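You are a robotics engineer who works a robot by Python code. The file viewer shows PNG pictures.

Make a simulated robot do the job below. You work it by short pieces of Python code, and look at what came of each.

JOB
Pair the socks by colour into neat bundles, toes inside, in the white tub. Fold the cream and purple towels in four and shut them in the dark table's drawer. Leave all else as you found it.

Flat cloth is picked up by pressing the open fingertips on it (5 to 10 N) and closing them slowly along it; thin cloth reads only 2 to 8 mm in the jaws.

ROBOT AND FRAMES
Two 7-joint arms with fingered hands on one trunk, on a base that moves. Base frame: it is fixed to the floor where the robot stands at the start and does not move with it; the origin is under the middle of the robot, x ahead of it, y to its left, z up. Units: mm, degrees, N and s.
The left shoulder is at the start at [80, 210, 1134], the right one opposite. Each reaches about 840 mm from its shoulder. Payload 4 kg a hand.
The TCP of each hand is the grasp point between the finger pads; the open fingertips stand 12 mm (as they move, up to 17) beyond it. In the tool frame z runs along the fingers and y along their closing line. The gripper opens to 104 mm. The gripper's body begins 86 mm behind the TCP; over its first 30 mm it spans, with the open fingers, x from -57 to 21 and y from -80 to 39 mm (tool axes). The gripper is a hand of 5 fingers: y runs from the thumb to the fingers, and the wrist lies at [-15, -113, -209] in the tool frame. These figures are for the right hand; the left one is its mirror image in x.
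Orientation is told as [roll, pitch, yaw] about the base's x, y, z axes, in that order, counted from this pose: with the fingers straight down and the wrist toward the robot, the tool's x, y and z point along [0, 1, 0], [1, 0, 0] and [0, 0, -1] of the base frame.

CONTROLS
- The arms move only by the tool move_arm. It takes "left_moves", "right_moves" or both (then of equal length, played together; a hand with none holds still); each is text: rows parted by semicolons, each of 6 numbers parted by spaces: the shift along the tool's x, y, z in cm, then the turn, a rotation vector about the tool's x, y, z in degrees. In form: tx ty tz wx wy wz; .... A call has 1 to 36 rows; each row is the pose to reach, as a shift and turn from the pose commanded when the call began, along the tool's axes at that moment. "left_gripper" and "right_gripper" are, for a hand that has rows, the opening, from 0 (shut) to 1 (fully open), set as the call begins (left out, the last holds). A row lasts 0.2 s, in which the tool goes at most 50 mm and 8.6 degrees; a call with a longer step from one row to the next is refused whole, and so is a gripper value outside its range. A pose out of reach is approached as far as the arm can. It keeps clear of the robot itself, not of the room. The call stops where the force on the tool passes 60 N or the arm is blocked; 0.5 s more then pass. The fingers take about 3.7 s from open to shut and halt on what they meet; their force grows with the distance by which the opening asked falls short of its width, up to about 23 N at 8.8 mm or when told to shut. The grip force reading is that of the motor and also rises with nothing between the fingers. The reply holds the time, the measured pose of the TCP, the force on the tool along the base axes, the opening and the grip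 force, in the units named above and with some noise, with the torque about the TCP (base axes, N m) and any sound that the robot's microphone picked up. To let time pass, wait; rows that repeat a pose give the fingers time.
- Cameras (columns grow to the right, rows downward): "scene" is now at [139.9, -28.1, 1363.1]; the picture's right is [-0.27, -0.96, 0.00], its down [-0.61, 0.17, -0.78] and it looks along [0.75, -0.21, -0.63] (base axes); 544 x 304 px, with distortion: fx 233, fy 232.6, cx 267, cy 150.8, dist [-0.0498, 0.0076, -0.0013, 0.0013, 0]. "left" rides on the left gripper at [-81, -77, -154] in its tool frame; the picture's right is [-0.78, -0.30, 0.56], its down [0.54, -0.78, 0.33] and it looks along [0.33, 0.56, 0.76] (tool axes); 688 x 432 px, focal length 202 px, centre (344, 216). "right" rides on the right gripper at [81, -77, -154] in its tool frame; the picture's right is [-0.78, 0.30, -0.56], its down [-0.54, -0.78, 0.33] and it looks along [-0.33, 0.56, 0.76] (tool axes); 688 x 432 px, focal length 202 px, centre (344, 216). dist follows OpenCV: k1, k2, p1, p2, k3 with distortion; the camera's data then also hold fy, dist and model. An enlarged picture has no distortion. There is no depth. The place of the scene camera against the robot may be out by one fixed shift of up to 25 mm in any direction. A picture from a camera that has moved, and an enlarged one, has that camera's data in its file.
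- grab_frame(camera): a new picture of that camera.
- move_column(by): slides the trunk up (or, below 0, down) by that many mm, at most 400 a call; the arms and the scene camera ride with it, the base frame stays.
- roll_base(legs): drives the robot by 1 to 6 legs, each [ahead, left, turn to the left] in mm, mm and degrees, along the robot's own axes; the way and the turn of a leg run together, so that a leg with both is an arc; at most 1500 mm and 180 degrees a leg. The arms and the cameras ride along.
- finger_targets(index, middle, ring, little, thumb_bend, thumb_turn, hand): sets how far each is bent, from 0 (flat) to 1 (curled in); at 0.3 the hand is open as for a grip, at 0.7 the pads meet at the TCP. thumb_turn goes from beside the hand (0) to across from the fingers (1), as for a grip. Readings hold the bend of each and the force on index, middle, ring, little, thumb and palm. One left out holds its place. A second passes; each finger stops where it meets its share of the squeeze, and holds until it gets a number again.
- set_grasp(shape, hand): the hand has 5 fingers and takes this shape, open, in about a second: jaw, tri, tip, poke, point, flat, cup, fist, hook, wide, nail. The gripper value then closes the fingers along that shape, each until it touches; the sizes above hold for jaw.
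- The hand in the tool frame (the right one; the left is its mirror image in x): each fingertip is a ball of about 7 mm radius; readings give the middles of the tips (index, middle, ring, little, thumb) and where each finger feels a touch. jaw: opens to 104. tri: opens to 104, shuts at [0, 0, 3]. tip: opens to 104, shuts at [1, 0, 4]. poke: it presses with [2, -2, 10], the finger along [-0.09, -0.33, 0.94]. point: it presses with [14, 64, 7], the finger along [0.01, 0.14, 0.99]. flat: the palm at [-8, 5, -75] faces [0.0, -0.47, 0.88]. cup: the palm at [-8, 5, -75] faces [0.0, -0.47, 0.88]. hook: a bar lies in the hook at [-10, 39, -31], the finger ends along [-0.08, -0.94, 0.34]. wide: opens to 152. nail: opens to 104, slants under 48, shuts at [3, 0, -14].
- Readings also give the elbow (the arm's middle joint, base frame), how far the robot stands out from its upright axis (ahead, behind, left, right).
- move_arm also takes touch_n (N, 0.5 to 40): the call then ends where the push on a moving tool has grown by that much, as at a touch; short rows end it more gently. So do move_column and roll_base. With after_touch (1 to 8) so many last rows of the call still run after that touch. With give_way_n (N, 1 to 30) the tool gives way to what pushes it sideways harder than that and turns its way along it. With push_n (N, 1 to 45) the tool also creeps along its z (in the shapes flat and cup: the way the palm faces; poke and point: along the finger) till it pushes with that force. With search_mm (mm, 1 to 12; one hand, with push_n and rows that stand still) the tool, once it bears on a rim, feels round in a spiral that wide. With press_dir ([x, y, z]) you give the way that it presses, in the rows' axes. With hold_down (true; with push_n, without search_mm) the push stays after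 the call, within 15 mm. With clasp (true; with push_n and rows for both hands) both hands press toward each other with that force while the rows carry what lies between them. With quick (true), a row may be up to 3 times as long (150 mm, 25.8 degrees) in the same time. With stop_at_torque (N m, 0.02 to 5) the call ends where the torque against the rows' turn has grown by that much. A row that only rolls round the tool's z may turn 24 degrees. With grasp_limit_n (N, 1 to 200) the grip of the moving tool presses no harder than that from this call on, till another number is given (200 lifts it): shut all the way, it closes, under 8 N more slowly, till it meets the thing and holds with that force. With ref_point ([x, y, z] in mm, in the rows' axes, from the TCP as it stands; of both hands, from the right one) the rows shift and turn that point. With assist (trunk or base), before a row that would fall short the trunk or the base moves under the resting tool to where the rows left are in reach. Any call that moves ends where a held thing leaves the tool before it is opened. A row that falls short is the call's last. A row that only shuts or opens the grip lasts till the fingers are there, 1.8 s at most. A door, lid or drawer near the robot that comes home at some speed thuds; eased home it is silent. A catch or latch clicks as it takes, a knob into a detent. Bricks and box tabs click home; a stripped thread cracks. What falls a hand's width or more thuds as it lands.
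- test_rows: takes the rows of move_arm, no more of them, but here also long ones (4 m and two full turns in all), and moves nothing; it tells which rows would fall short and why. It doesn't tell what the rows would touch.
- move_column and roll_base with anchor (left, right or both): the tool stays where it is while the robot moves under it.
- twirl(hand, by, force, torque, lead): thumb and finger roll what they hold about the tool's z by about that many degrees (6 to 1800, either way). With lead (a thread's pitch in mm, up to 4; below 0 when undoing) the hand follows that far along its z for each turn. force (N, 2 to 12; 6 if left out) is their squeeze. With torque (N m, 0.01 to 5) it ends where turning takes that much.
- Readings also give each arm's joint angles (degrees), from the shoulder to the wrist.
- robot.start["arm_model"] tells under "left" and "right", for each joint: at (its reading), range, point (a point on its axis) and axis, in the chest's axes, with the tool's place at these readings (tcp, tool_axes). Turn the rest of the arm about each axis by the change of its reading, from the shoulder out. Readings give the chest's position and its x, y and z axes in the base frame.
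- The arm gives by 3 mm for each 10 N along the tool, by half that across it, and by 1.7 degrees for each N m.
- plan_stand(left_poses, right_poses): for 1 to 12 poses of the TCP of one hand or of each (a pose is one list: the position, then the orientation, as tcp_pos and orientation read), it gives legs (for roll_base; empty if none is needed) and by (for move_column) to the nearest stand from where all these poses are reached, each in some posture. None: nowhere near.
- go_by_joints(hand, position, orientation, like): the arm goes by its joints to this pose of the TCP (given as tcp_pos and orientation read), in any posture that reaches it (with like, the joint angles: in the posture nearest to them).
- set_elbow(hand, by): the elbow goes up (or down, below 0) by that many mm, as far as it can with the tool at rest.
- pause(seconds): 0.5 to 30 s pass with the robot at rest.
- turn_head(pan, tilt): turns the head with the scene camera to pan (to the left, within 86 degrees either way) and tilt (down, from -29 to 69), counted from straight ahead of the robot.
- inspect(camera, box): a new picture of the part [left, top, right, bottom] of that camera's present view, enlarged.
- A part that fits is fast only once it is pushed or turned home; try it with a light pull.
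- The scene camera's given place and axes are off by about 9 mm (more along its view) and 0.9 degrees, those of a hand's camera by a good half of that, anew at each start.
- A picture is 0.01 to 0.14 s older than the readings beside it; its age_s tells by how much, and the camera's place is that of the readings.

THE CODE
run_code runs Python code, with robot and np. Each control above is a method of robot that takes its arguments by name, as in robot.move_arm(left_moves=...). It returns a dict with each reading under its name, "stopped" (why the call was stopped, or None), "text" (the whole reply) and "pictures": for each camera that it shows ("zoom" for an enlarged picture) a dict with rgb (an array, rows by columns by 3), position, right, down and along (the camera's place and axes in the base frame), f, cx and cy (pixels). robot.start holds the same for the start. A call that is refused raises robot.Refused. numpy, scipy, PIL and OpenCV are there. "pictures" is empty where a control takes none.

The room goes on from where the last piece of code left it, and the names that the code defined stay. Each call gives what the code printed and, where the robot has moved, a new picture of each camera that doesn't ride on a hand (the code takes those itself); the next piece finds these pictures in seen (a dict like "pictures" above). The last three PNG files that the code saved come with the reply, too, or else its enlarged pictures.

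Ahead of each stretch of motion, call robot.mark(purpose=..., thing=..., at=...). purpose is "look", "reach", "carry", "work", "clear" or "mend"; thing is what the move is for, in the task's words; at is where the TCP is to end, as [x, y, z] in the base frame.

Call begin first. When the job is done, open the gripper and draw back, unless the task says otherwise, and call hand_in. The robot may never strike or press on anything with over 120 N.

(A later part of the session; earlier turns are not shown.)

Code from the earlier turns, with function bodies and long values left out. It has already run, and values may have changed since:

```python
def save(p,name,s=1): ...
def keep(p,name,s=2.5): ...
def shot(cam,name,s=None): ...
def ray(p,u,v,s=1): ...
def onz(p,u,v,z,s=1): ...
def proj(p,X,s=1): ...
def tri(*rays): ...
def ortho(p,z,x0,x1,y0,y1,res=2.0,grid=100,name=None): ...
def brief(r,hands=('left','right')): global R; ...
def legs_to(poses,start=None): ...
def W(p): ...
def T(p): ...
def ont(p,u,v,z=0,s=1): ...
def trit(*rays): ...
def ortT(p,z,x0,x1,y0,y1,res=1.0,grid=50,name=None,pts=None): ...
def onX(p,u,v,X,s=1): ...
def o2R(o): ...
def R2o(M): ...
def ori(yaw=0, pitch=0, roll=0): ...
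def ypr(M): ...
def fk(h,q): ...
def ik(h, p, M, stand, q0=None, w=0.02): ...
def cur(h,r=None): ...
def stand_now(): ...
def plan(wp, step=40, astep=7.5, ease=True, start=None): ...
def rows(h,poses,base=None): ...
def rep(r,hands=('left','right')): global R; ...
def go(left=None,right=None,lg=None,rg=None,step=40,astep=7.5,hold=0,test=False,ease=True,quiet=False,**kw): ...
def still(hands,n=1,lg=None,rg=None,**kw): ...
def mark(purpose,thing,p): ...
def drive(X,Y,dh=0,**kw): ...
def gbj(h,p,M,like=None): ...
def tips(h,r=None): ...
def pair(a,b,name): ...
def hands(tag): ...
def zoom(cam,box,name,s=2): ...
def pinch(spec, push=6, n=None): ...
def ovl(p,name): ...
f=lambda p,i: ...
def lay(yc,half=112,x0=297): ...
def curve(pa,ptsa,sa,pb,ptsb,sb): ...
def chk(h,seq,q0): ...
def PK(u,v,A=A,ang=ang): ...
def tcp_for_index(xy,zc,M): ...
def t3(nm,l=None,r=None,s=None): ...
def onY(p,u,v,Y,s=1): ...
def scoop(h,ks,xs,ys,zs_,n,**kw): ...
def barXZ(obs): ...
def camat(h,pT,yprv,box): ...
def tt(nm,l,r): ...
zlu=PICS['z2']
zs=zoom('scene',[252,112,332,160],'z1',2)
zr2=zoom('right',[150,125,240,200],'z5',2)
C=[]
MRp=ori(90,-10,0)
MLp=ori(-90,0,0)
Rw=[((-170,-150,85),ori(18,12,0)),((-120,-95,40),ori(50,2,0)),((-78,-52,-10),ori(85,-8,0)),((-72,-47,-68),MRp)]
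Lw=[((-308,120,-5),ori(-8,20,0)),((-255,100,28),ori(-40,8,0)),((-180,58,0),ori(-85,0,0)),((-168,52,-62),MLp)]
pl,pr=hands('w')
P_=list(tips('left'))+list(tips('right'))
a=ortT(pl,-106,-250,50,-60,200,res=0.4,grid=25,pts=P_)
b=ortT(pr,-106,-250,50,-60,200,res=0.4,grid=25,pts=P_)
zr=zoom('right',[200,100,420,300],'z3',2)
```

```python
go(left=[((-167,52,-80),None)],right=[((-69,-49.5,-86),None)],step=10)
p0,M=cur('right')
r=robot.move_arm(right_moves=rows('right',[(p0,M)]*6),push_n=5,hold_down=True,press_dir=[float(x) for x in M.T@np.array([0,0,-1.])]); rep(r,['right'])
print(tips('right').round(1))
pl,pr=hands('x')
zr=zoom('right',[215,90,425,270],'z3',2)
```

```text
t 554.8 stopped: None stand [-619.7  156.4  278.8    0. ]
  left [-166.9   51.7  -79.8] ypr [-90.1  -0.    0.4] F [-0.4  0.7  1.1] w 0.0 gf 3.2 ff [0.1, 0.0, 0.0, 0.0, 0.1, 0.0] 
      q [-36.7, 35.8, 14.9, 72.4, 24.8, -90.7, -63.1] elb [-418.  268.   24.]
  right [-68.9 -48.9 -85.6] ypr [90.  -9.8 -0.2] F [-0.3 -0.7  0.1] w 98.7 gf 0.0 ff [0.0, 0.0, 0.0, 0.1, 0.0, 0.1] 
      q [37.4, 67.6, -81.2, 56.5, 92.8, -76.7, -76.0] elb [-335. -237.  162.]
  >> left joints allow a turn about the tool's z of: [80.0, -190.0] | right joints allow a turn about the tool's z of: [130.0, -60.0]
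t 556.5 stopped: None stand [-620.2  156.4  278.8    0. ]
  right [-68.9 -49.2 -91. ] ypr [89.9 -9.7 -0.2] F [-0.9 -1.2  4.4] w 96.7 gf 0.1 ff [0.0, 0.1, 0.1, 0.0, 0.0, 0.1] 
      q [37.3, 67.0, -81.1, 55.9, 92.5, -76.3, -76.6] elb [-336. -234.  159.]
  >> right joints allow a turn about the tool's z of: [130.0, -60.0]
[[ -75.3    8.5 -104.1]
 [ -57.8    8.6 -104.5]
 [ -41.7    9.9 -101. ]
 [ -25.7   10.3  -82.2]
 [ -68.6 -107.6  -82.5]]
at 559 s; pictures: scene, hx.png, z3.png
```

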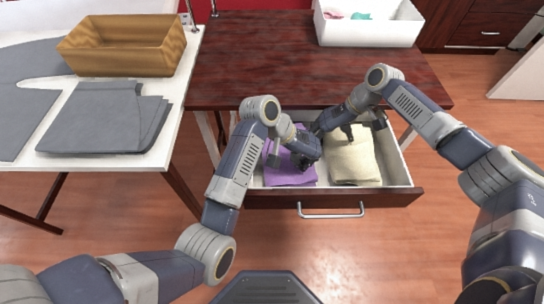

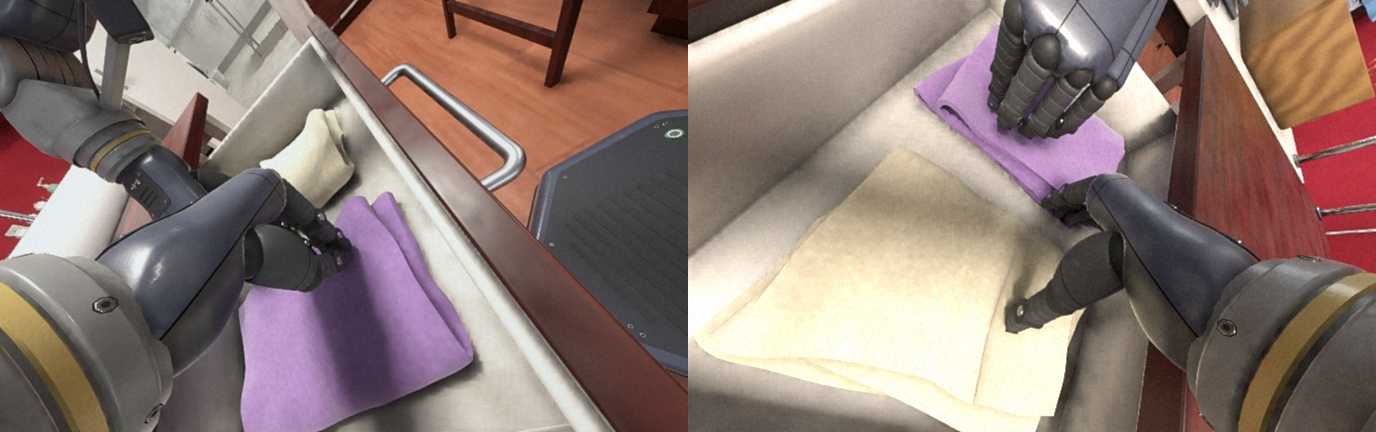

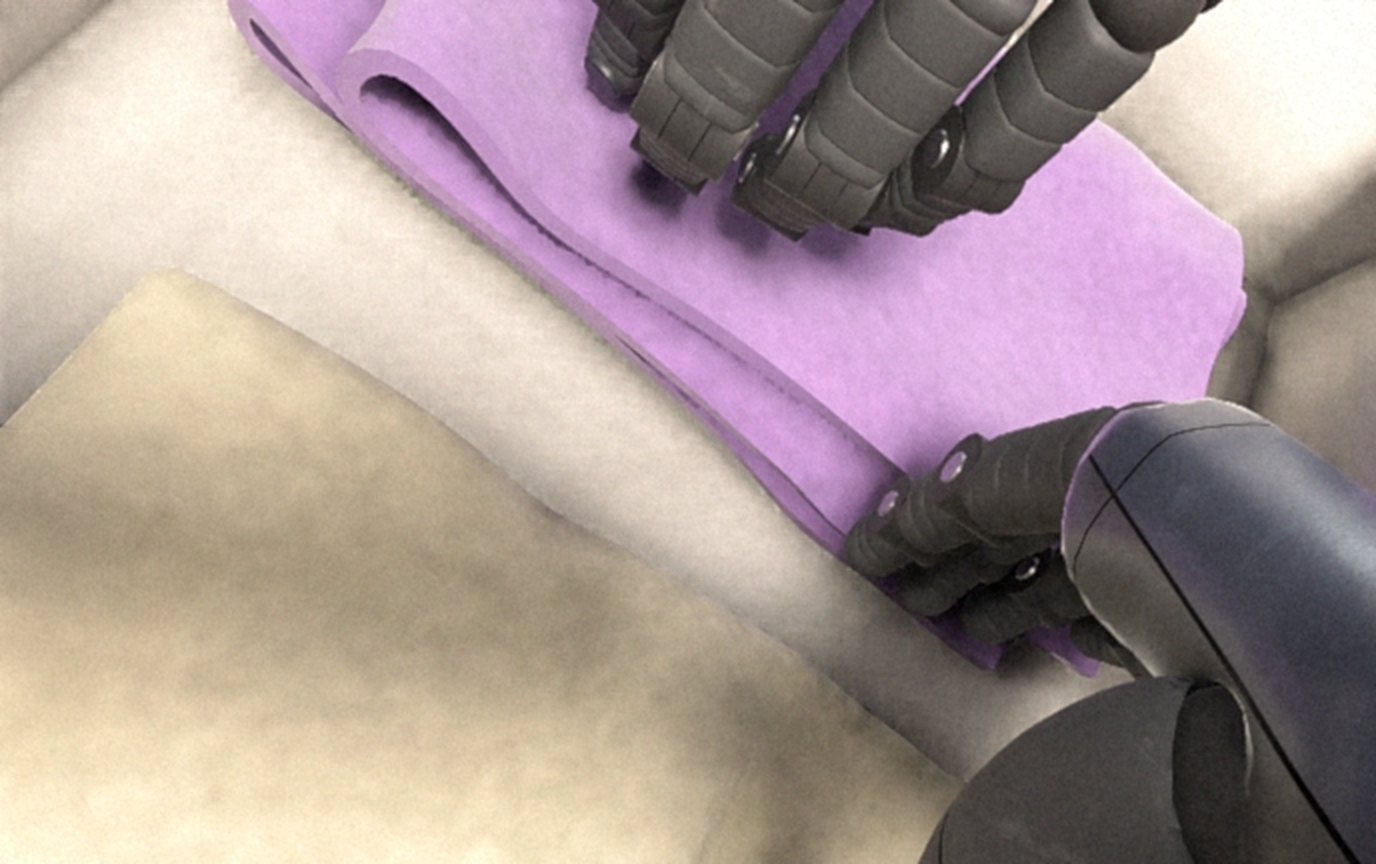

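```python
go(left=[((-166,52,-91.5),None)],step=4,ease=False,hold=2)
print(tips('left').round(1))
mark('mend','purple towel',(-185,52,-91))
go(left=[((-185,52,-91.5),ori(-98,0,0))],step=4,astep=2,ease=False,hold=1)
pl,pr=hands('y')
zr=zoom('right',[205,60,445,270],'z3',2)
zl=zoom('left',[225,170,505,432],'z2',2)
```

```text
t 560.8 stopped: None stand [-620.6  156.5  278.8    0. ]
  left [-166.1   52.7  -90.6] ypr [-90.1   0.1   0.5] F [-1.6  0.9  1.5] w 0.0 gf 22.6 ff [0.0, 0.1, 0.0, 0.1, 0.0, 0.0] 
      q [-36.5, 35.1, 14.9, 71.1, 25.0, -89.1, -64.1] elb [-419.  270.   22.]
  >> left joints allow a turn about the tool's z of: [80.0, -190.0]
[[-170.8   54.2  -93.5]
 [-154.1   48.5  -94.5]
 [-138.3   52.3  -90.4]
 [-123.5   50.5  -78.2]
 [-161.8   51.6  -90.7]]
t 562.7 stopped: None stand [-620.3  156.5  279.1    0. ]
  left [-184.6   51.7  -91.2] ypr [-97.8  -0.   -0.1] F [3.1 0.8 2.9] w 0.0 gf 23.4 ff [0.0, 0.1, 0.0, 0.0, 0.0, 0.1] 
      q [-37.3, 35.2, 15.4, 70.8, 26.7, -93.4, -69.6] elb [-421.  268.   23.]
  >> left joints allow a turn about the tool's z of: [80.0, -210.0]
at 567 s; pictures: scene, hy.png, z3.png, z2.png
```

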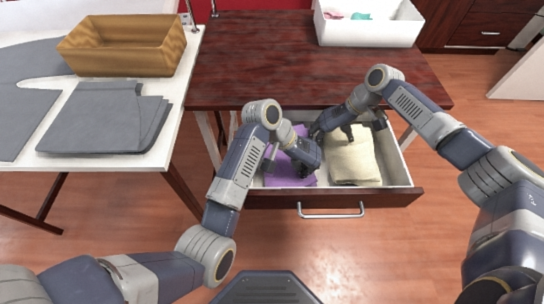

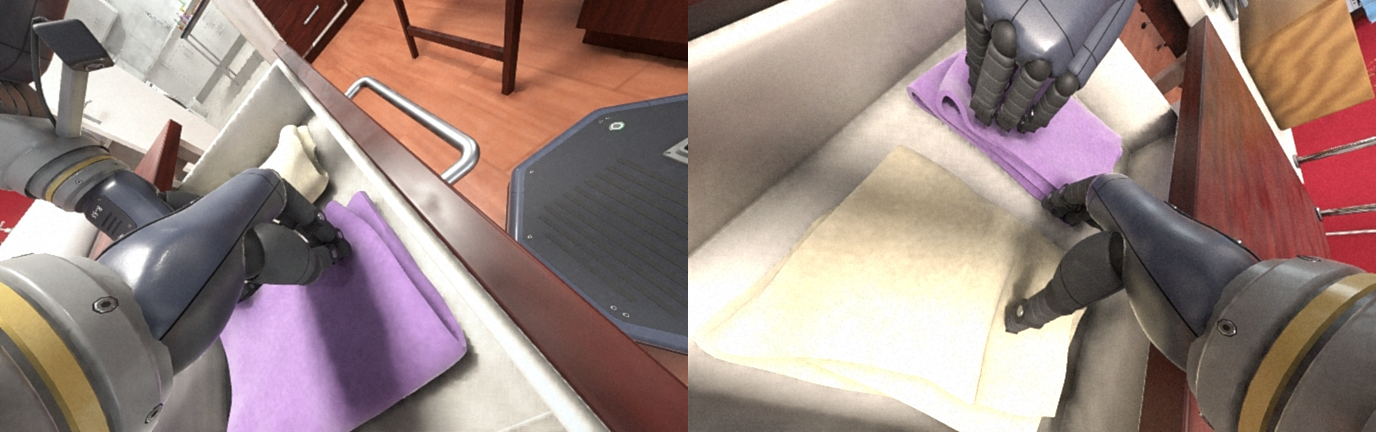

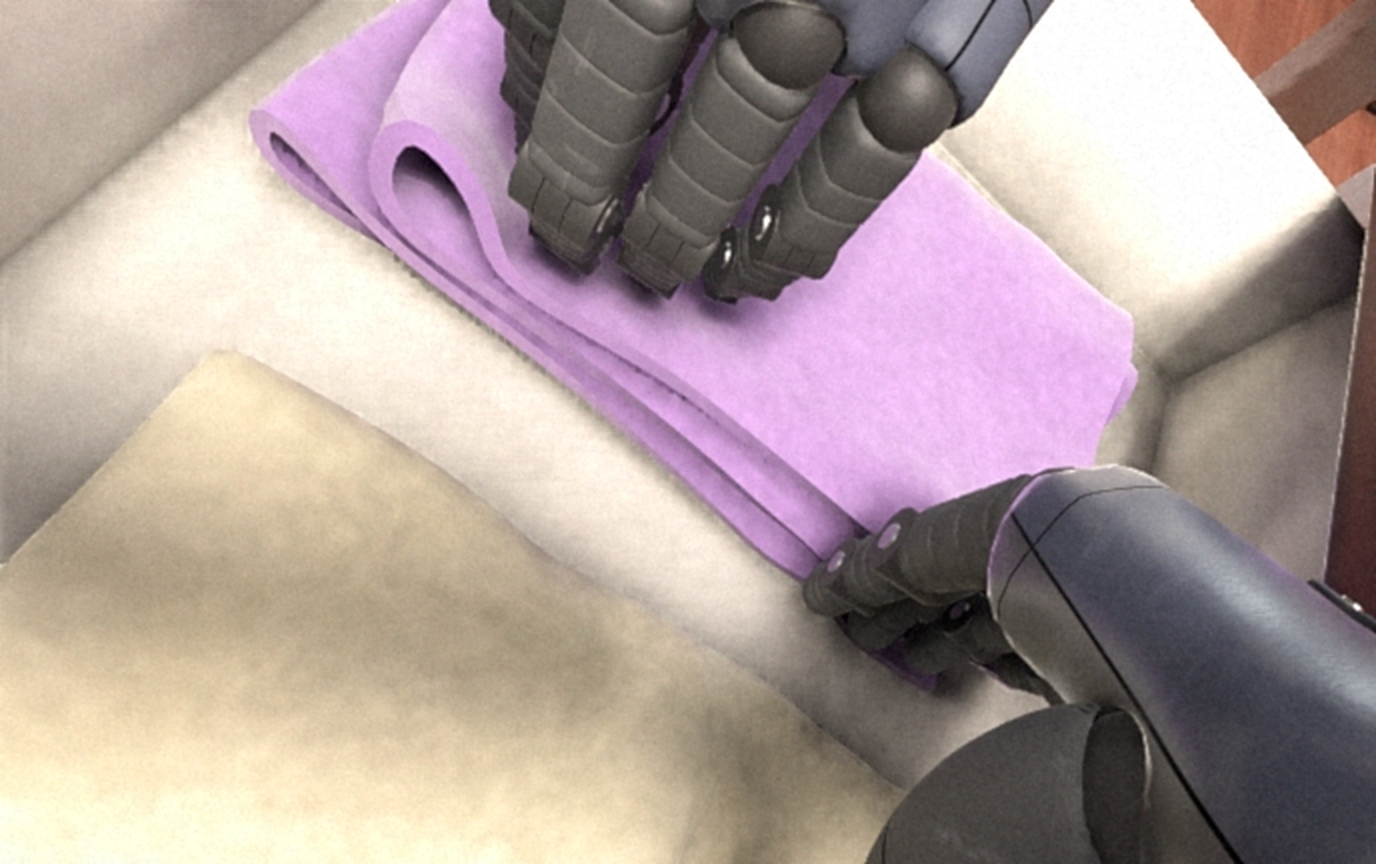

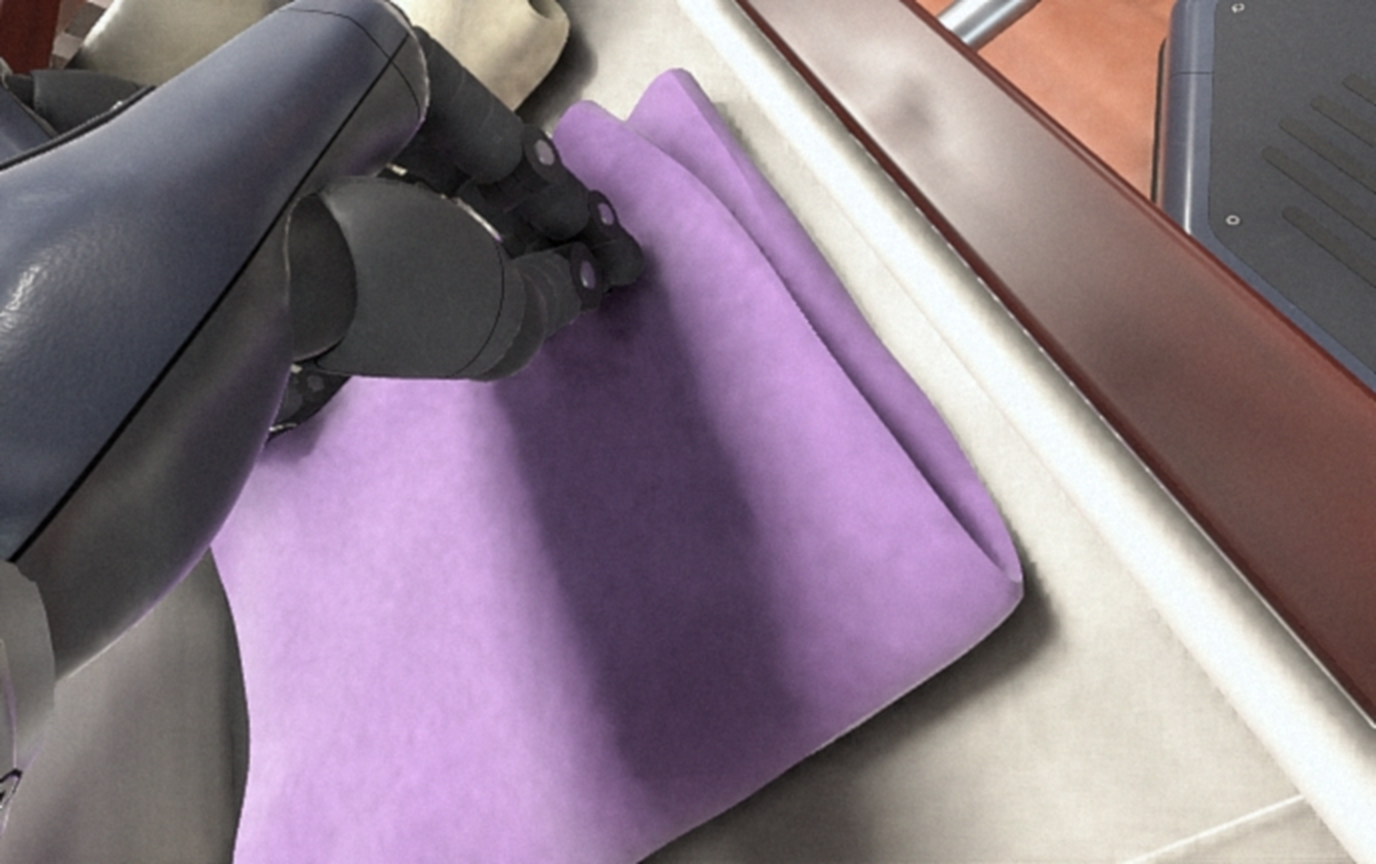

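```python
print(cur('left')); print(cur('right'))
import inspect as _i
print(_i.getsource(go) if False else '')
print(list(seen.keys()))
```

```text
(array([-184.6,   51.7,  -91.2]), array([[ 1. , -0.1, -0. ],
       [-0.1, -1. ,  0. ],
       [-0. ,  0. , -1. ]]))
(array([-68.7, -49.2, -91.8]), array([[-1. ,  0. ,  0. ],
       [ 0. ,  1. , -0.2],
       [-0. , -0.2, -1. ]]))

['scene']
at 567 s; pictures: none, as the robot has not moved
```

```python
pl,Ml=cur('left'); pr,Mr=cur('right')
L=[(pl+[0,0,45],Ml),(pl+[0,0,100],Ml),((-225,100,45),ori(-50,4,0)),((-275,140,45),ori(0,10,0))]
Rr=[(pr,Mr),(pr+[0,0,60],Mr),((-120,-110,50),ori(50,4,0)),((-198,-187,101),ori(0,18,0))]
r=go(left=L,right=Rr,test=True)
print(r['text'] if isinstance(r,dict) else r)
```

```text
19 rows: every row is in reach
left fingertips at the last pose, as now bent (base frame): [[1374.0, -158.0, 840.0], [1371.0, -175.0, 840.0], [1377.0, -191.0, 843.0], [1378.0, -206.0, 855.0], [1374.0, -167.0, 843.0]]
right fingertips at the last pose, as now bent (base frame): [[1220.0, 146.0, 913.0], [1216.0, 162.0, 913.0], [1215.0, 179.0, 918.0], [1223.0, 195.0, 935.0], [1329.0, 160.0, 879.0]]
Traceback (most recent call last):
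  File "code175", line 5, in <module>
    print(r['text'] if isinstance(r,dict) else r)
          ~^^^^^^^^
KeyError: 'text'
at 569 s; pictures: scene
```

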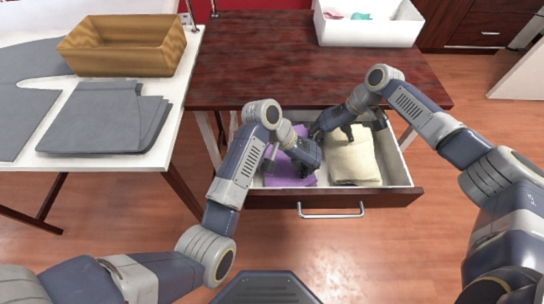

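```python
mark('clear','purple towel',(-275,140,45))
r=go(left=L,right=Rr)
rep(r,['left','right'])
zs=zoom('scene',[235,100,415,205],'z1',1)
ortT(zs,-100,-270,60,-220,220,name='o1')
```

```text
t 573.8 stopped: None stand [-621.4  156.2  279.2    0. ]
  left [-274.4  139.9   44.2] ypr [-0.1 10.  -0. ] F [-0.5  0.5  0.2] w 0.0 gf 3.1 ff [0.0, 0.1, 0.0, 0.0, 0.0, 0.0] 
      q [-66.4, 16.9, 6.5, 123.8, -43.1, -106.1, 34.2] elb [-517.  305.  -14.]
  right [-198.  -185.1   99.9] ypr [ 0.2 17.7 -0.7] F [ 2.2 -0.2  0. ] w 97.5 gf 0.1 ff [0.0, 0.1, 0.0, 0.1, 0.0, 0.1] 
      q [101.5, 57.6, -76.9, 128.5, 53.5, -66.5, 16.7] elb [-612. -294.  115.]
  >> left joints allow a turn about the tool's z of: [280.0, -180.0] | right joints allow a turn about the tool's z of: [60.0, -210.0]
t 573.8 stopped: None stand [-621.4  156.2  279.2    0. ]
  left [-274.4  139.9   44.2] ypr [-0.1 10.  -0. ] F [-0.5  0.5  0.2] w 0.0 gf 3.1 ff [0.0, 0.1, 0.0, 0.0, 0.0, 0.0] 
      q [-66.4, 16.9, 6.5, 123.8, -43.1, -106.1, 34.2] elb [-517.  305.  -14.]
  right [-198.  -185.1   99.9] ypr [ 0.2 17.7 -0.7] F [ 2.2 -0.2  0. ] w 97.5 gf 0.1 ff [0.0, 0.1, 0.0, 0.1, 0.0, 0.1] 
      q [101.5, 57.6, -76.9, 128.5, 53.5, -66.5, 16.7] elb [-612. -294.  115.]
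  >> left joints allow a turn about the tool's z of: [280.0, -180.0] | right joints allow a turn about the tool's z of: [60.0, -210.0]
Traceback (most recent call last):
  File "code176", line 5, in <module>
    ortT(zs,-100,-270,60,-220,220,name='o1')
    ~~~~^^^^^^^^^^^^^^^^^^^^^^^^^^^^^^^^^^^^
  File "code14", line 25, in ortT
    if name: im.save(name)
             ~~~~~~~^^^^^^
ValueError: unknown file extension:
at 575 s; pictures: scene, z1.png
```

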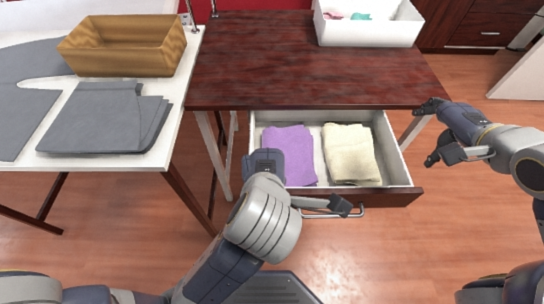

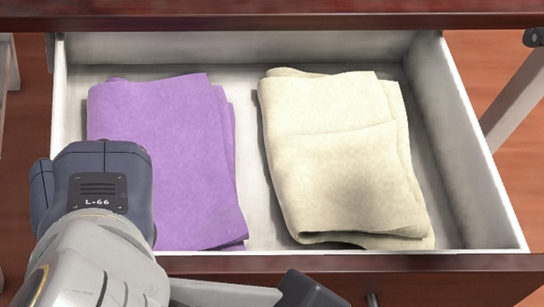

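```python
zs=zoom('scene',[245,110,335,200],'z1',2)
ortT(zs,-100,-270,80,-60,220,name='o1.png')
pl_=shot('left','hl',1)
```

```text
at 578 s; pictures: z1.png, o1.png, hl.png
```

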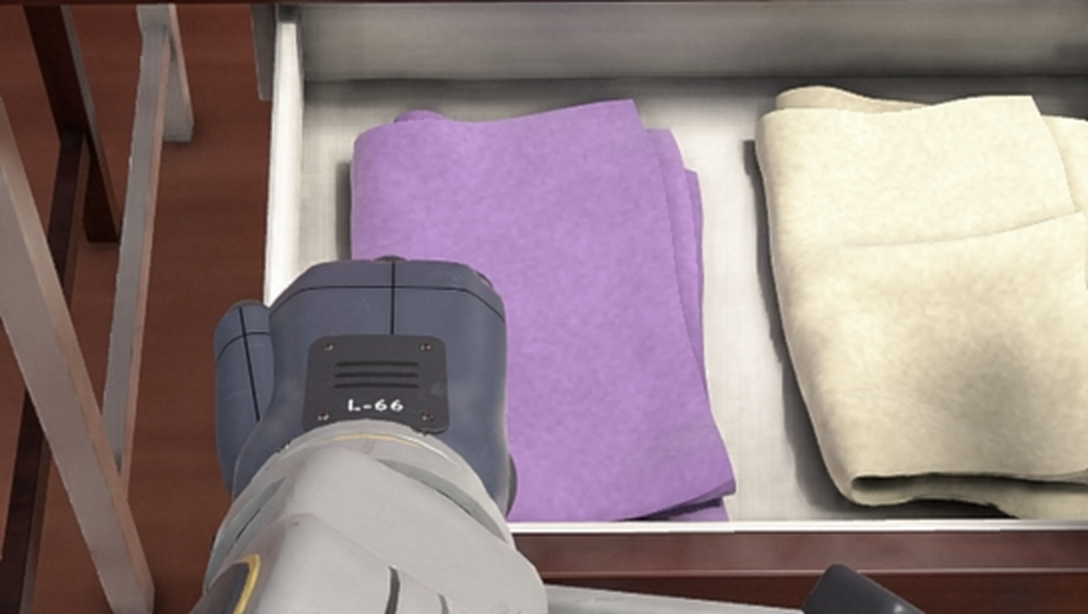

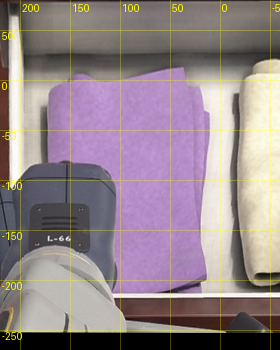

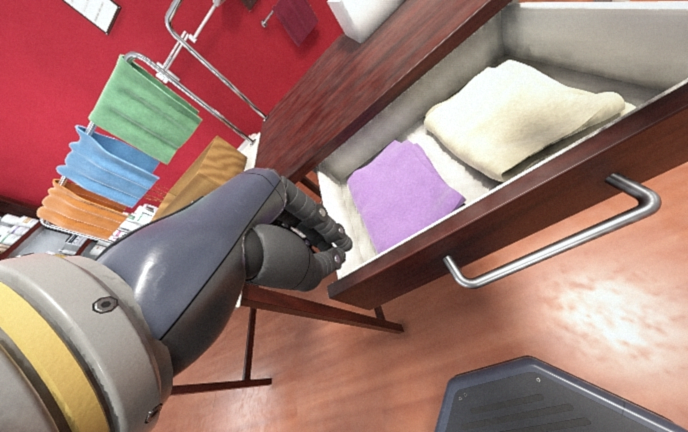

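```python
zs2=zoom('scene',[310,112,400,197],'z2',2)
pr_=shot('right','hr',1)
zl=zoom('left',[330,40,640,270],'z3',2)
```

```text
at 581 s; pictures: z2.png, hr.png, z3.png
```

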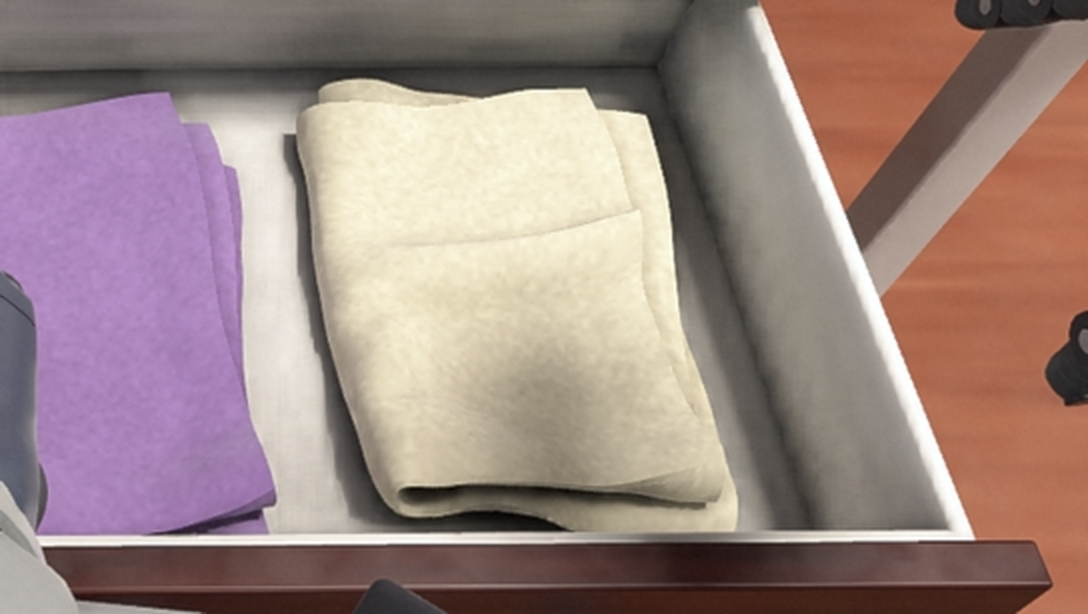

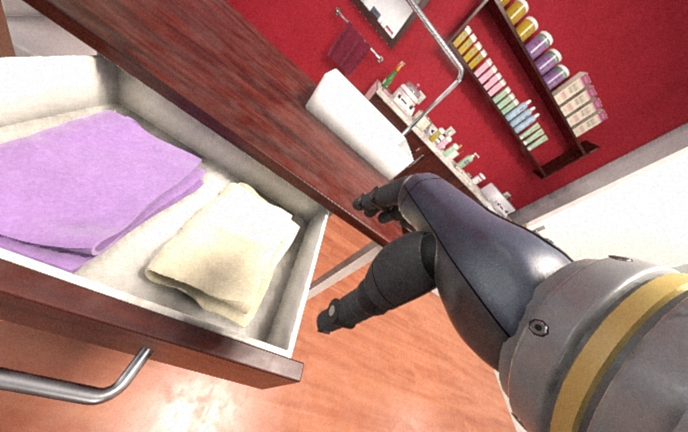

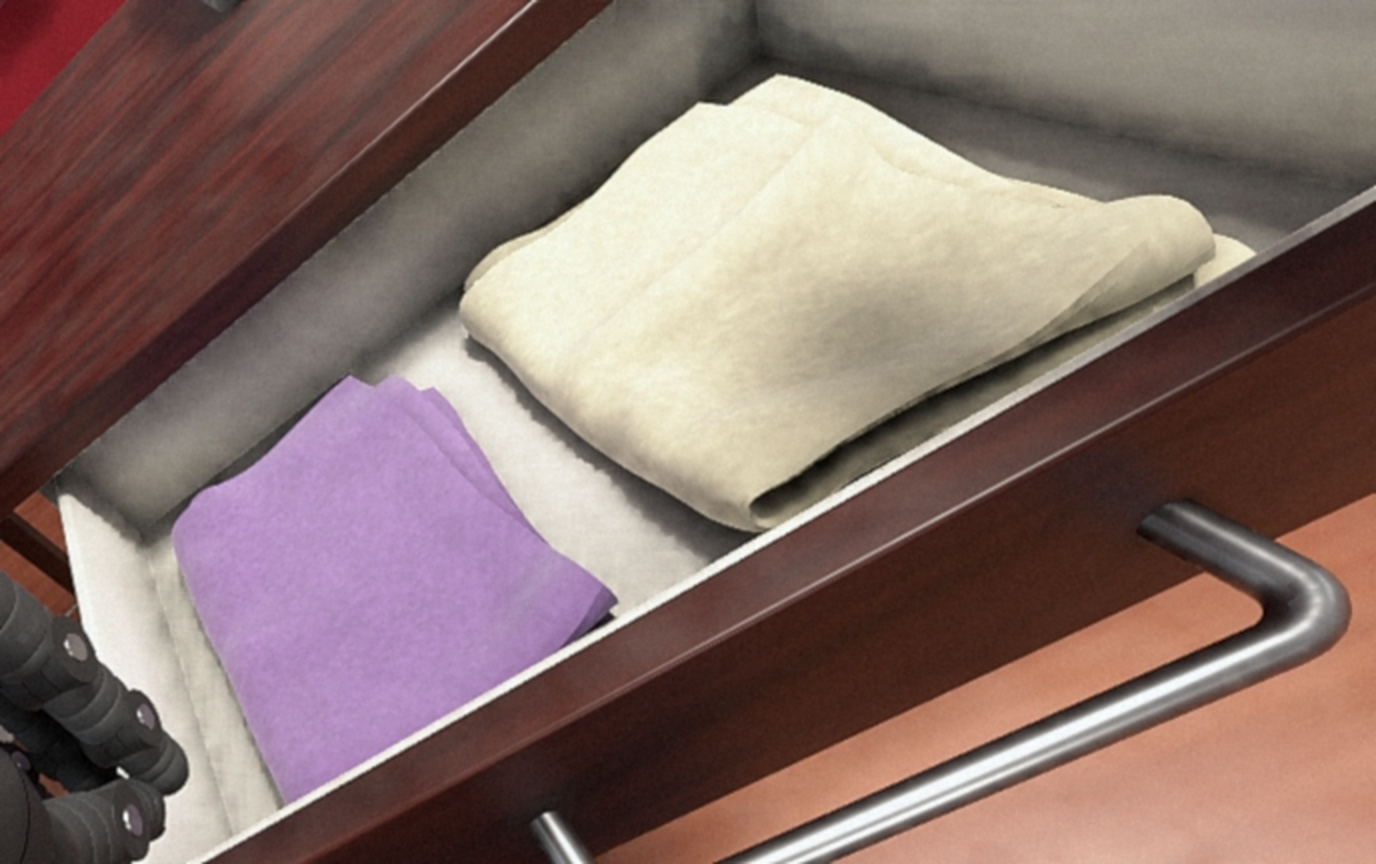

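```python
zr=zoom('right',[130,165,320,340],'z4',2)
zr2=zoom('right',[0,90,230,290],'z5',2)
```

```text
at 585 s; pictures: z4.png, z5.png
```

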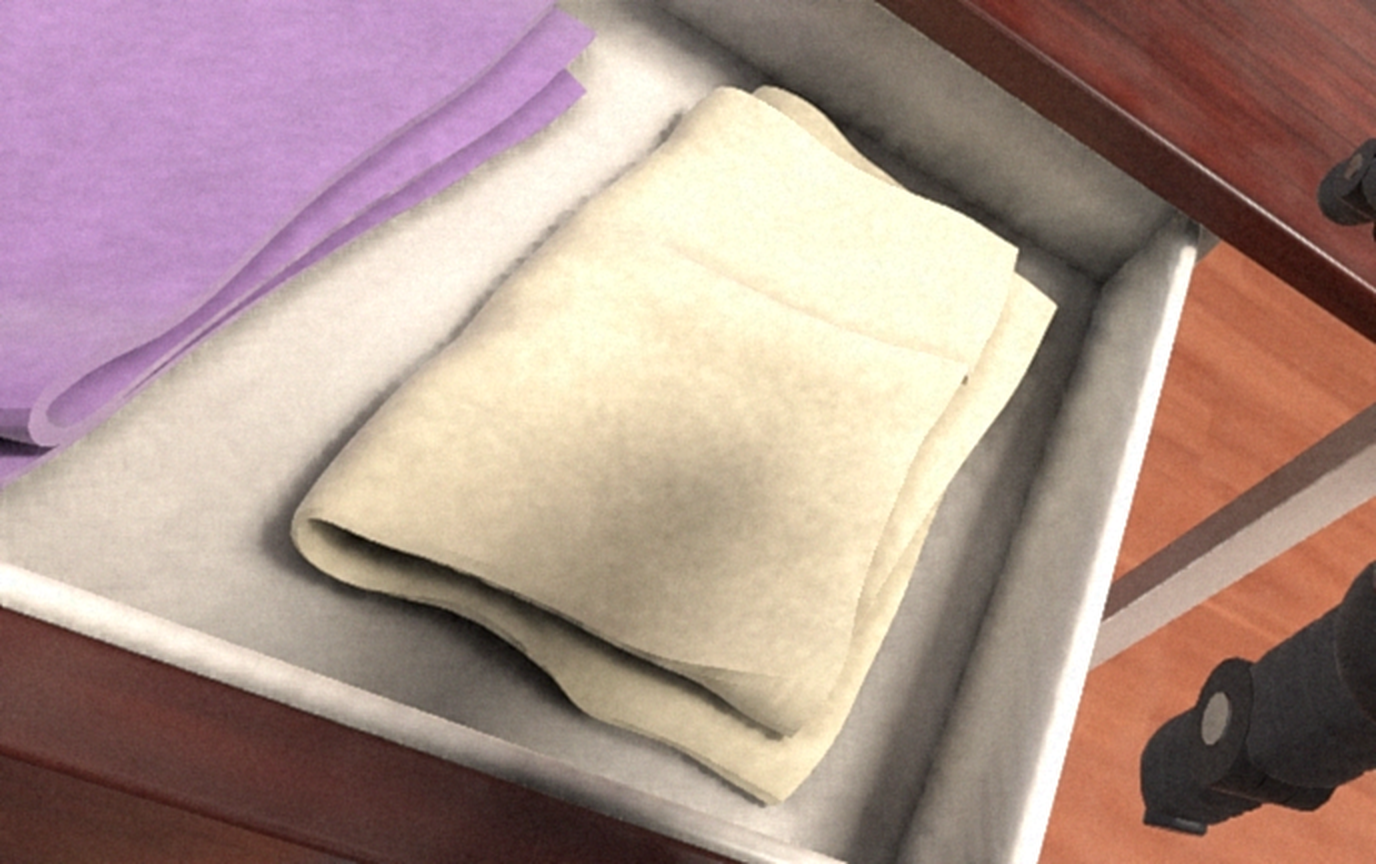

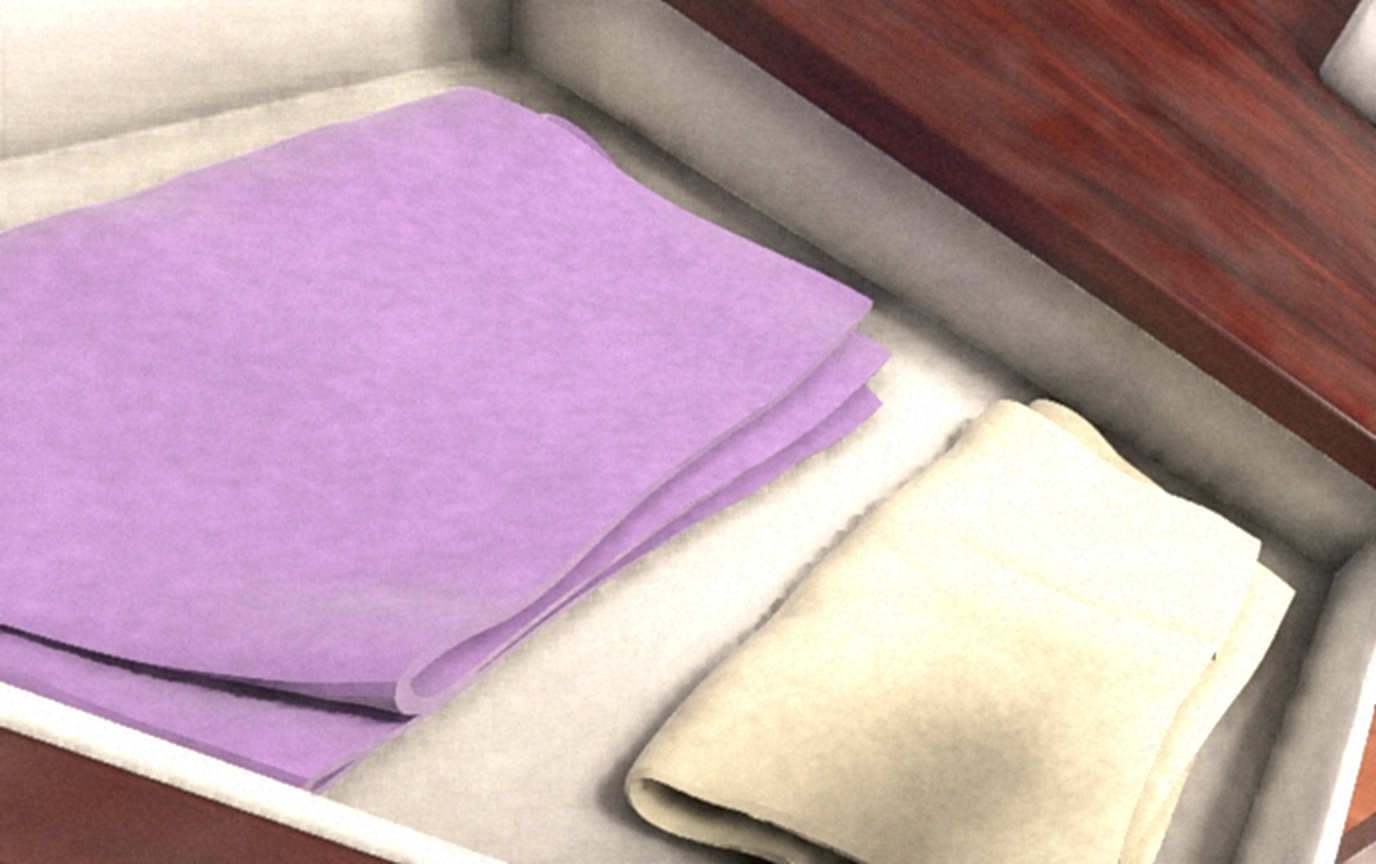

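```python
import os,glob
print(os.getcwd())
fs=sorted(glob.glob('*.png'),key=os.path.getmtime)
print([(f,int(os.path.getmtime(f))%100000) for f in fs])
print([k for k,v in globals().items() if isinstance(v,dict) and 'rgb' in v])
```

```text
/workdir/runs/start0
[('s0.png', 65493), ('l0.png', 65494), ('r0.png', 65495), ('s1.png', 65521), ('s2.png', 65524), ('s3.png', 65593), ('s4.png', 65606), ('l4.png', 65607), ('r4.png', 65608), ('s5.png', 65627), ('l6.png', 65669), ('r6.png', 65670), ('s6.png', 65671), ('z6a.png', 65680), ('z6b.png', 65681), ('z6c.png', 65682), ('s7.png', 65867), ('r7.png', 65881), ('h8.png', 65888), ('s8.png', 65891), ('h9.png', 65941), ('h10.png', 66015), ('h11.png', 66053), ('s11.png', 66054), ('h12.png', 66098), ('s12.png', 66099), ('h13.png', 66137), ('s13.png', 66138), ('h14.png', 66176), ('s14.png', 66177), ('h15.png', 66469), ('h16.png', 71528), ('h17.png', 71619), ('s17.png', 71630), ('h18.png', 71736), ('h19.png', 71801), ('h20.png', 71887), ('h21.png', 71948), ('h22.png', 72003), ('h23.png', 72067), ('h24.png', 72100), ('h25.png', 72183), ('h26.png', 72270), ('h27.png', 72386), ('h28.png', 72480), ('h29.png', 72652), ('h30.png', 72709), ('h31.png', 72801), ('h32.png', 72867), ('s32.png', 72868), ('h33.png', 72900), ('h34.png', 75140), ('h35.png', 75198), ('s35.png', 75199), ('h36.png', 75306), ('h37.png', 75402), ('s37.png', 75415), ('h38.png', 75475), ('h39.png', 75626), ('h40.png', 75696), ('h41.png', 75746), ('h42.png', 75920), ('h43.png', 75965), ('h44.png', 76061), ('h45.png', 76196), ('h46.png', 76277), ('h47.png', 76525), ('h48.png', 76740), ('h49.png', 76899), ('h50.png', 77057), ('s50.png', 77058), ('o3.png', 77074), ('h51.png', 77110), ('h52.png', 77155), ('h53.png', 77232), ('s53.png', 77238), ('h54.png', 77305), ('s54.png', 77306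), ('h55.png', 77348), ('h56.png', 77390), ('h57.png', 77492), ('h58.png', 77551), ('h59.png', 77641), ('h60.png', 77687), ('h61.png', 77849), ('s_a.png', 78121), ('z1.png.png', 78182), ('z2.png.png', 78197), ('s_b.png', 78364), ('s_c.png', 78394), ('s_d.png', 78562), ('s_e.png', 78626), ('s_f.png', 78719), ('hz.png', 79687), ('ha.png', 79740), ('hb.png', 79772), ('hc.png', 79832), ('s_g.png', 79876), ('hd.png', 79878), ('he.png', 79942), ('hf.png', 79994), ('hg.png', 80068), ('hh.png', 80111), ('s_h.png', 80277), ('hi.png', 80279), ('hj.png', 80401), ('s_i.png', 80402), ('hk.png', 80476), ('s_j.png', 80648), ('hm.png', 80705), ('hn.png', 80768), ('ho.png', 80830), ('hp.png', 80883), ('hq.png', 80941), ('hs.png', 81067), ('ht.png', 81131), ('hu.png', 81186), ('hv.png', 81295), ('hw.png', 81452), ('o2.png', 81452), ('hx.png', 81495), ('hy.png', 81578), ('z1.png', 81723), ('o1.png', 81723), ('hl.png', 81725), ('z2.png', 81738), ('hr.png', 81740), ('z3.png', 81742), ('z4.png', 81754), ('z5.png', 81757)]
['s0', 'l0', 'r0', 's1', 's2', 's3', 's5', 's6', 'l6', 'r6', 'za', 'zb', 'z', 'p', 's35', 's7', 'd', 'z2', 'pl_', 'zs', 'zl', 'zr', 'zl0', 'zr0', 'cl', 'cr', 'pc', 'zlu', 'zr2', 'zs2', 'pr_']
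at 585 s; pictures: none, as the robot has not moved
```

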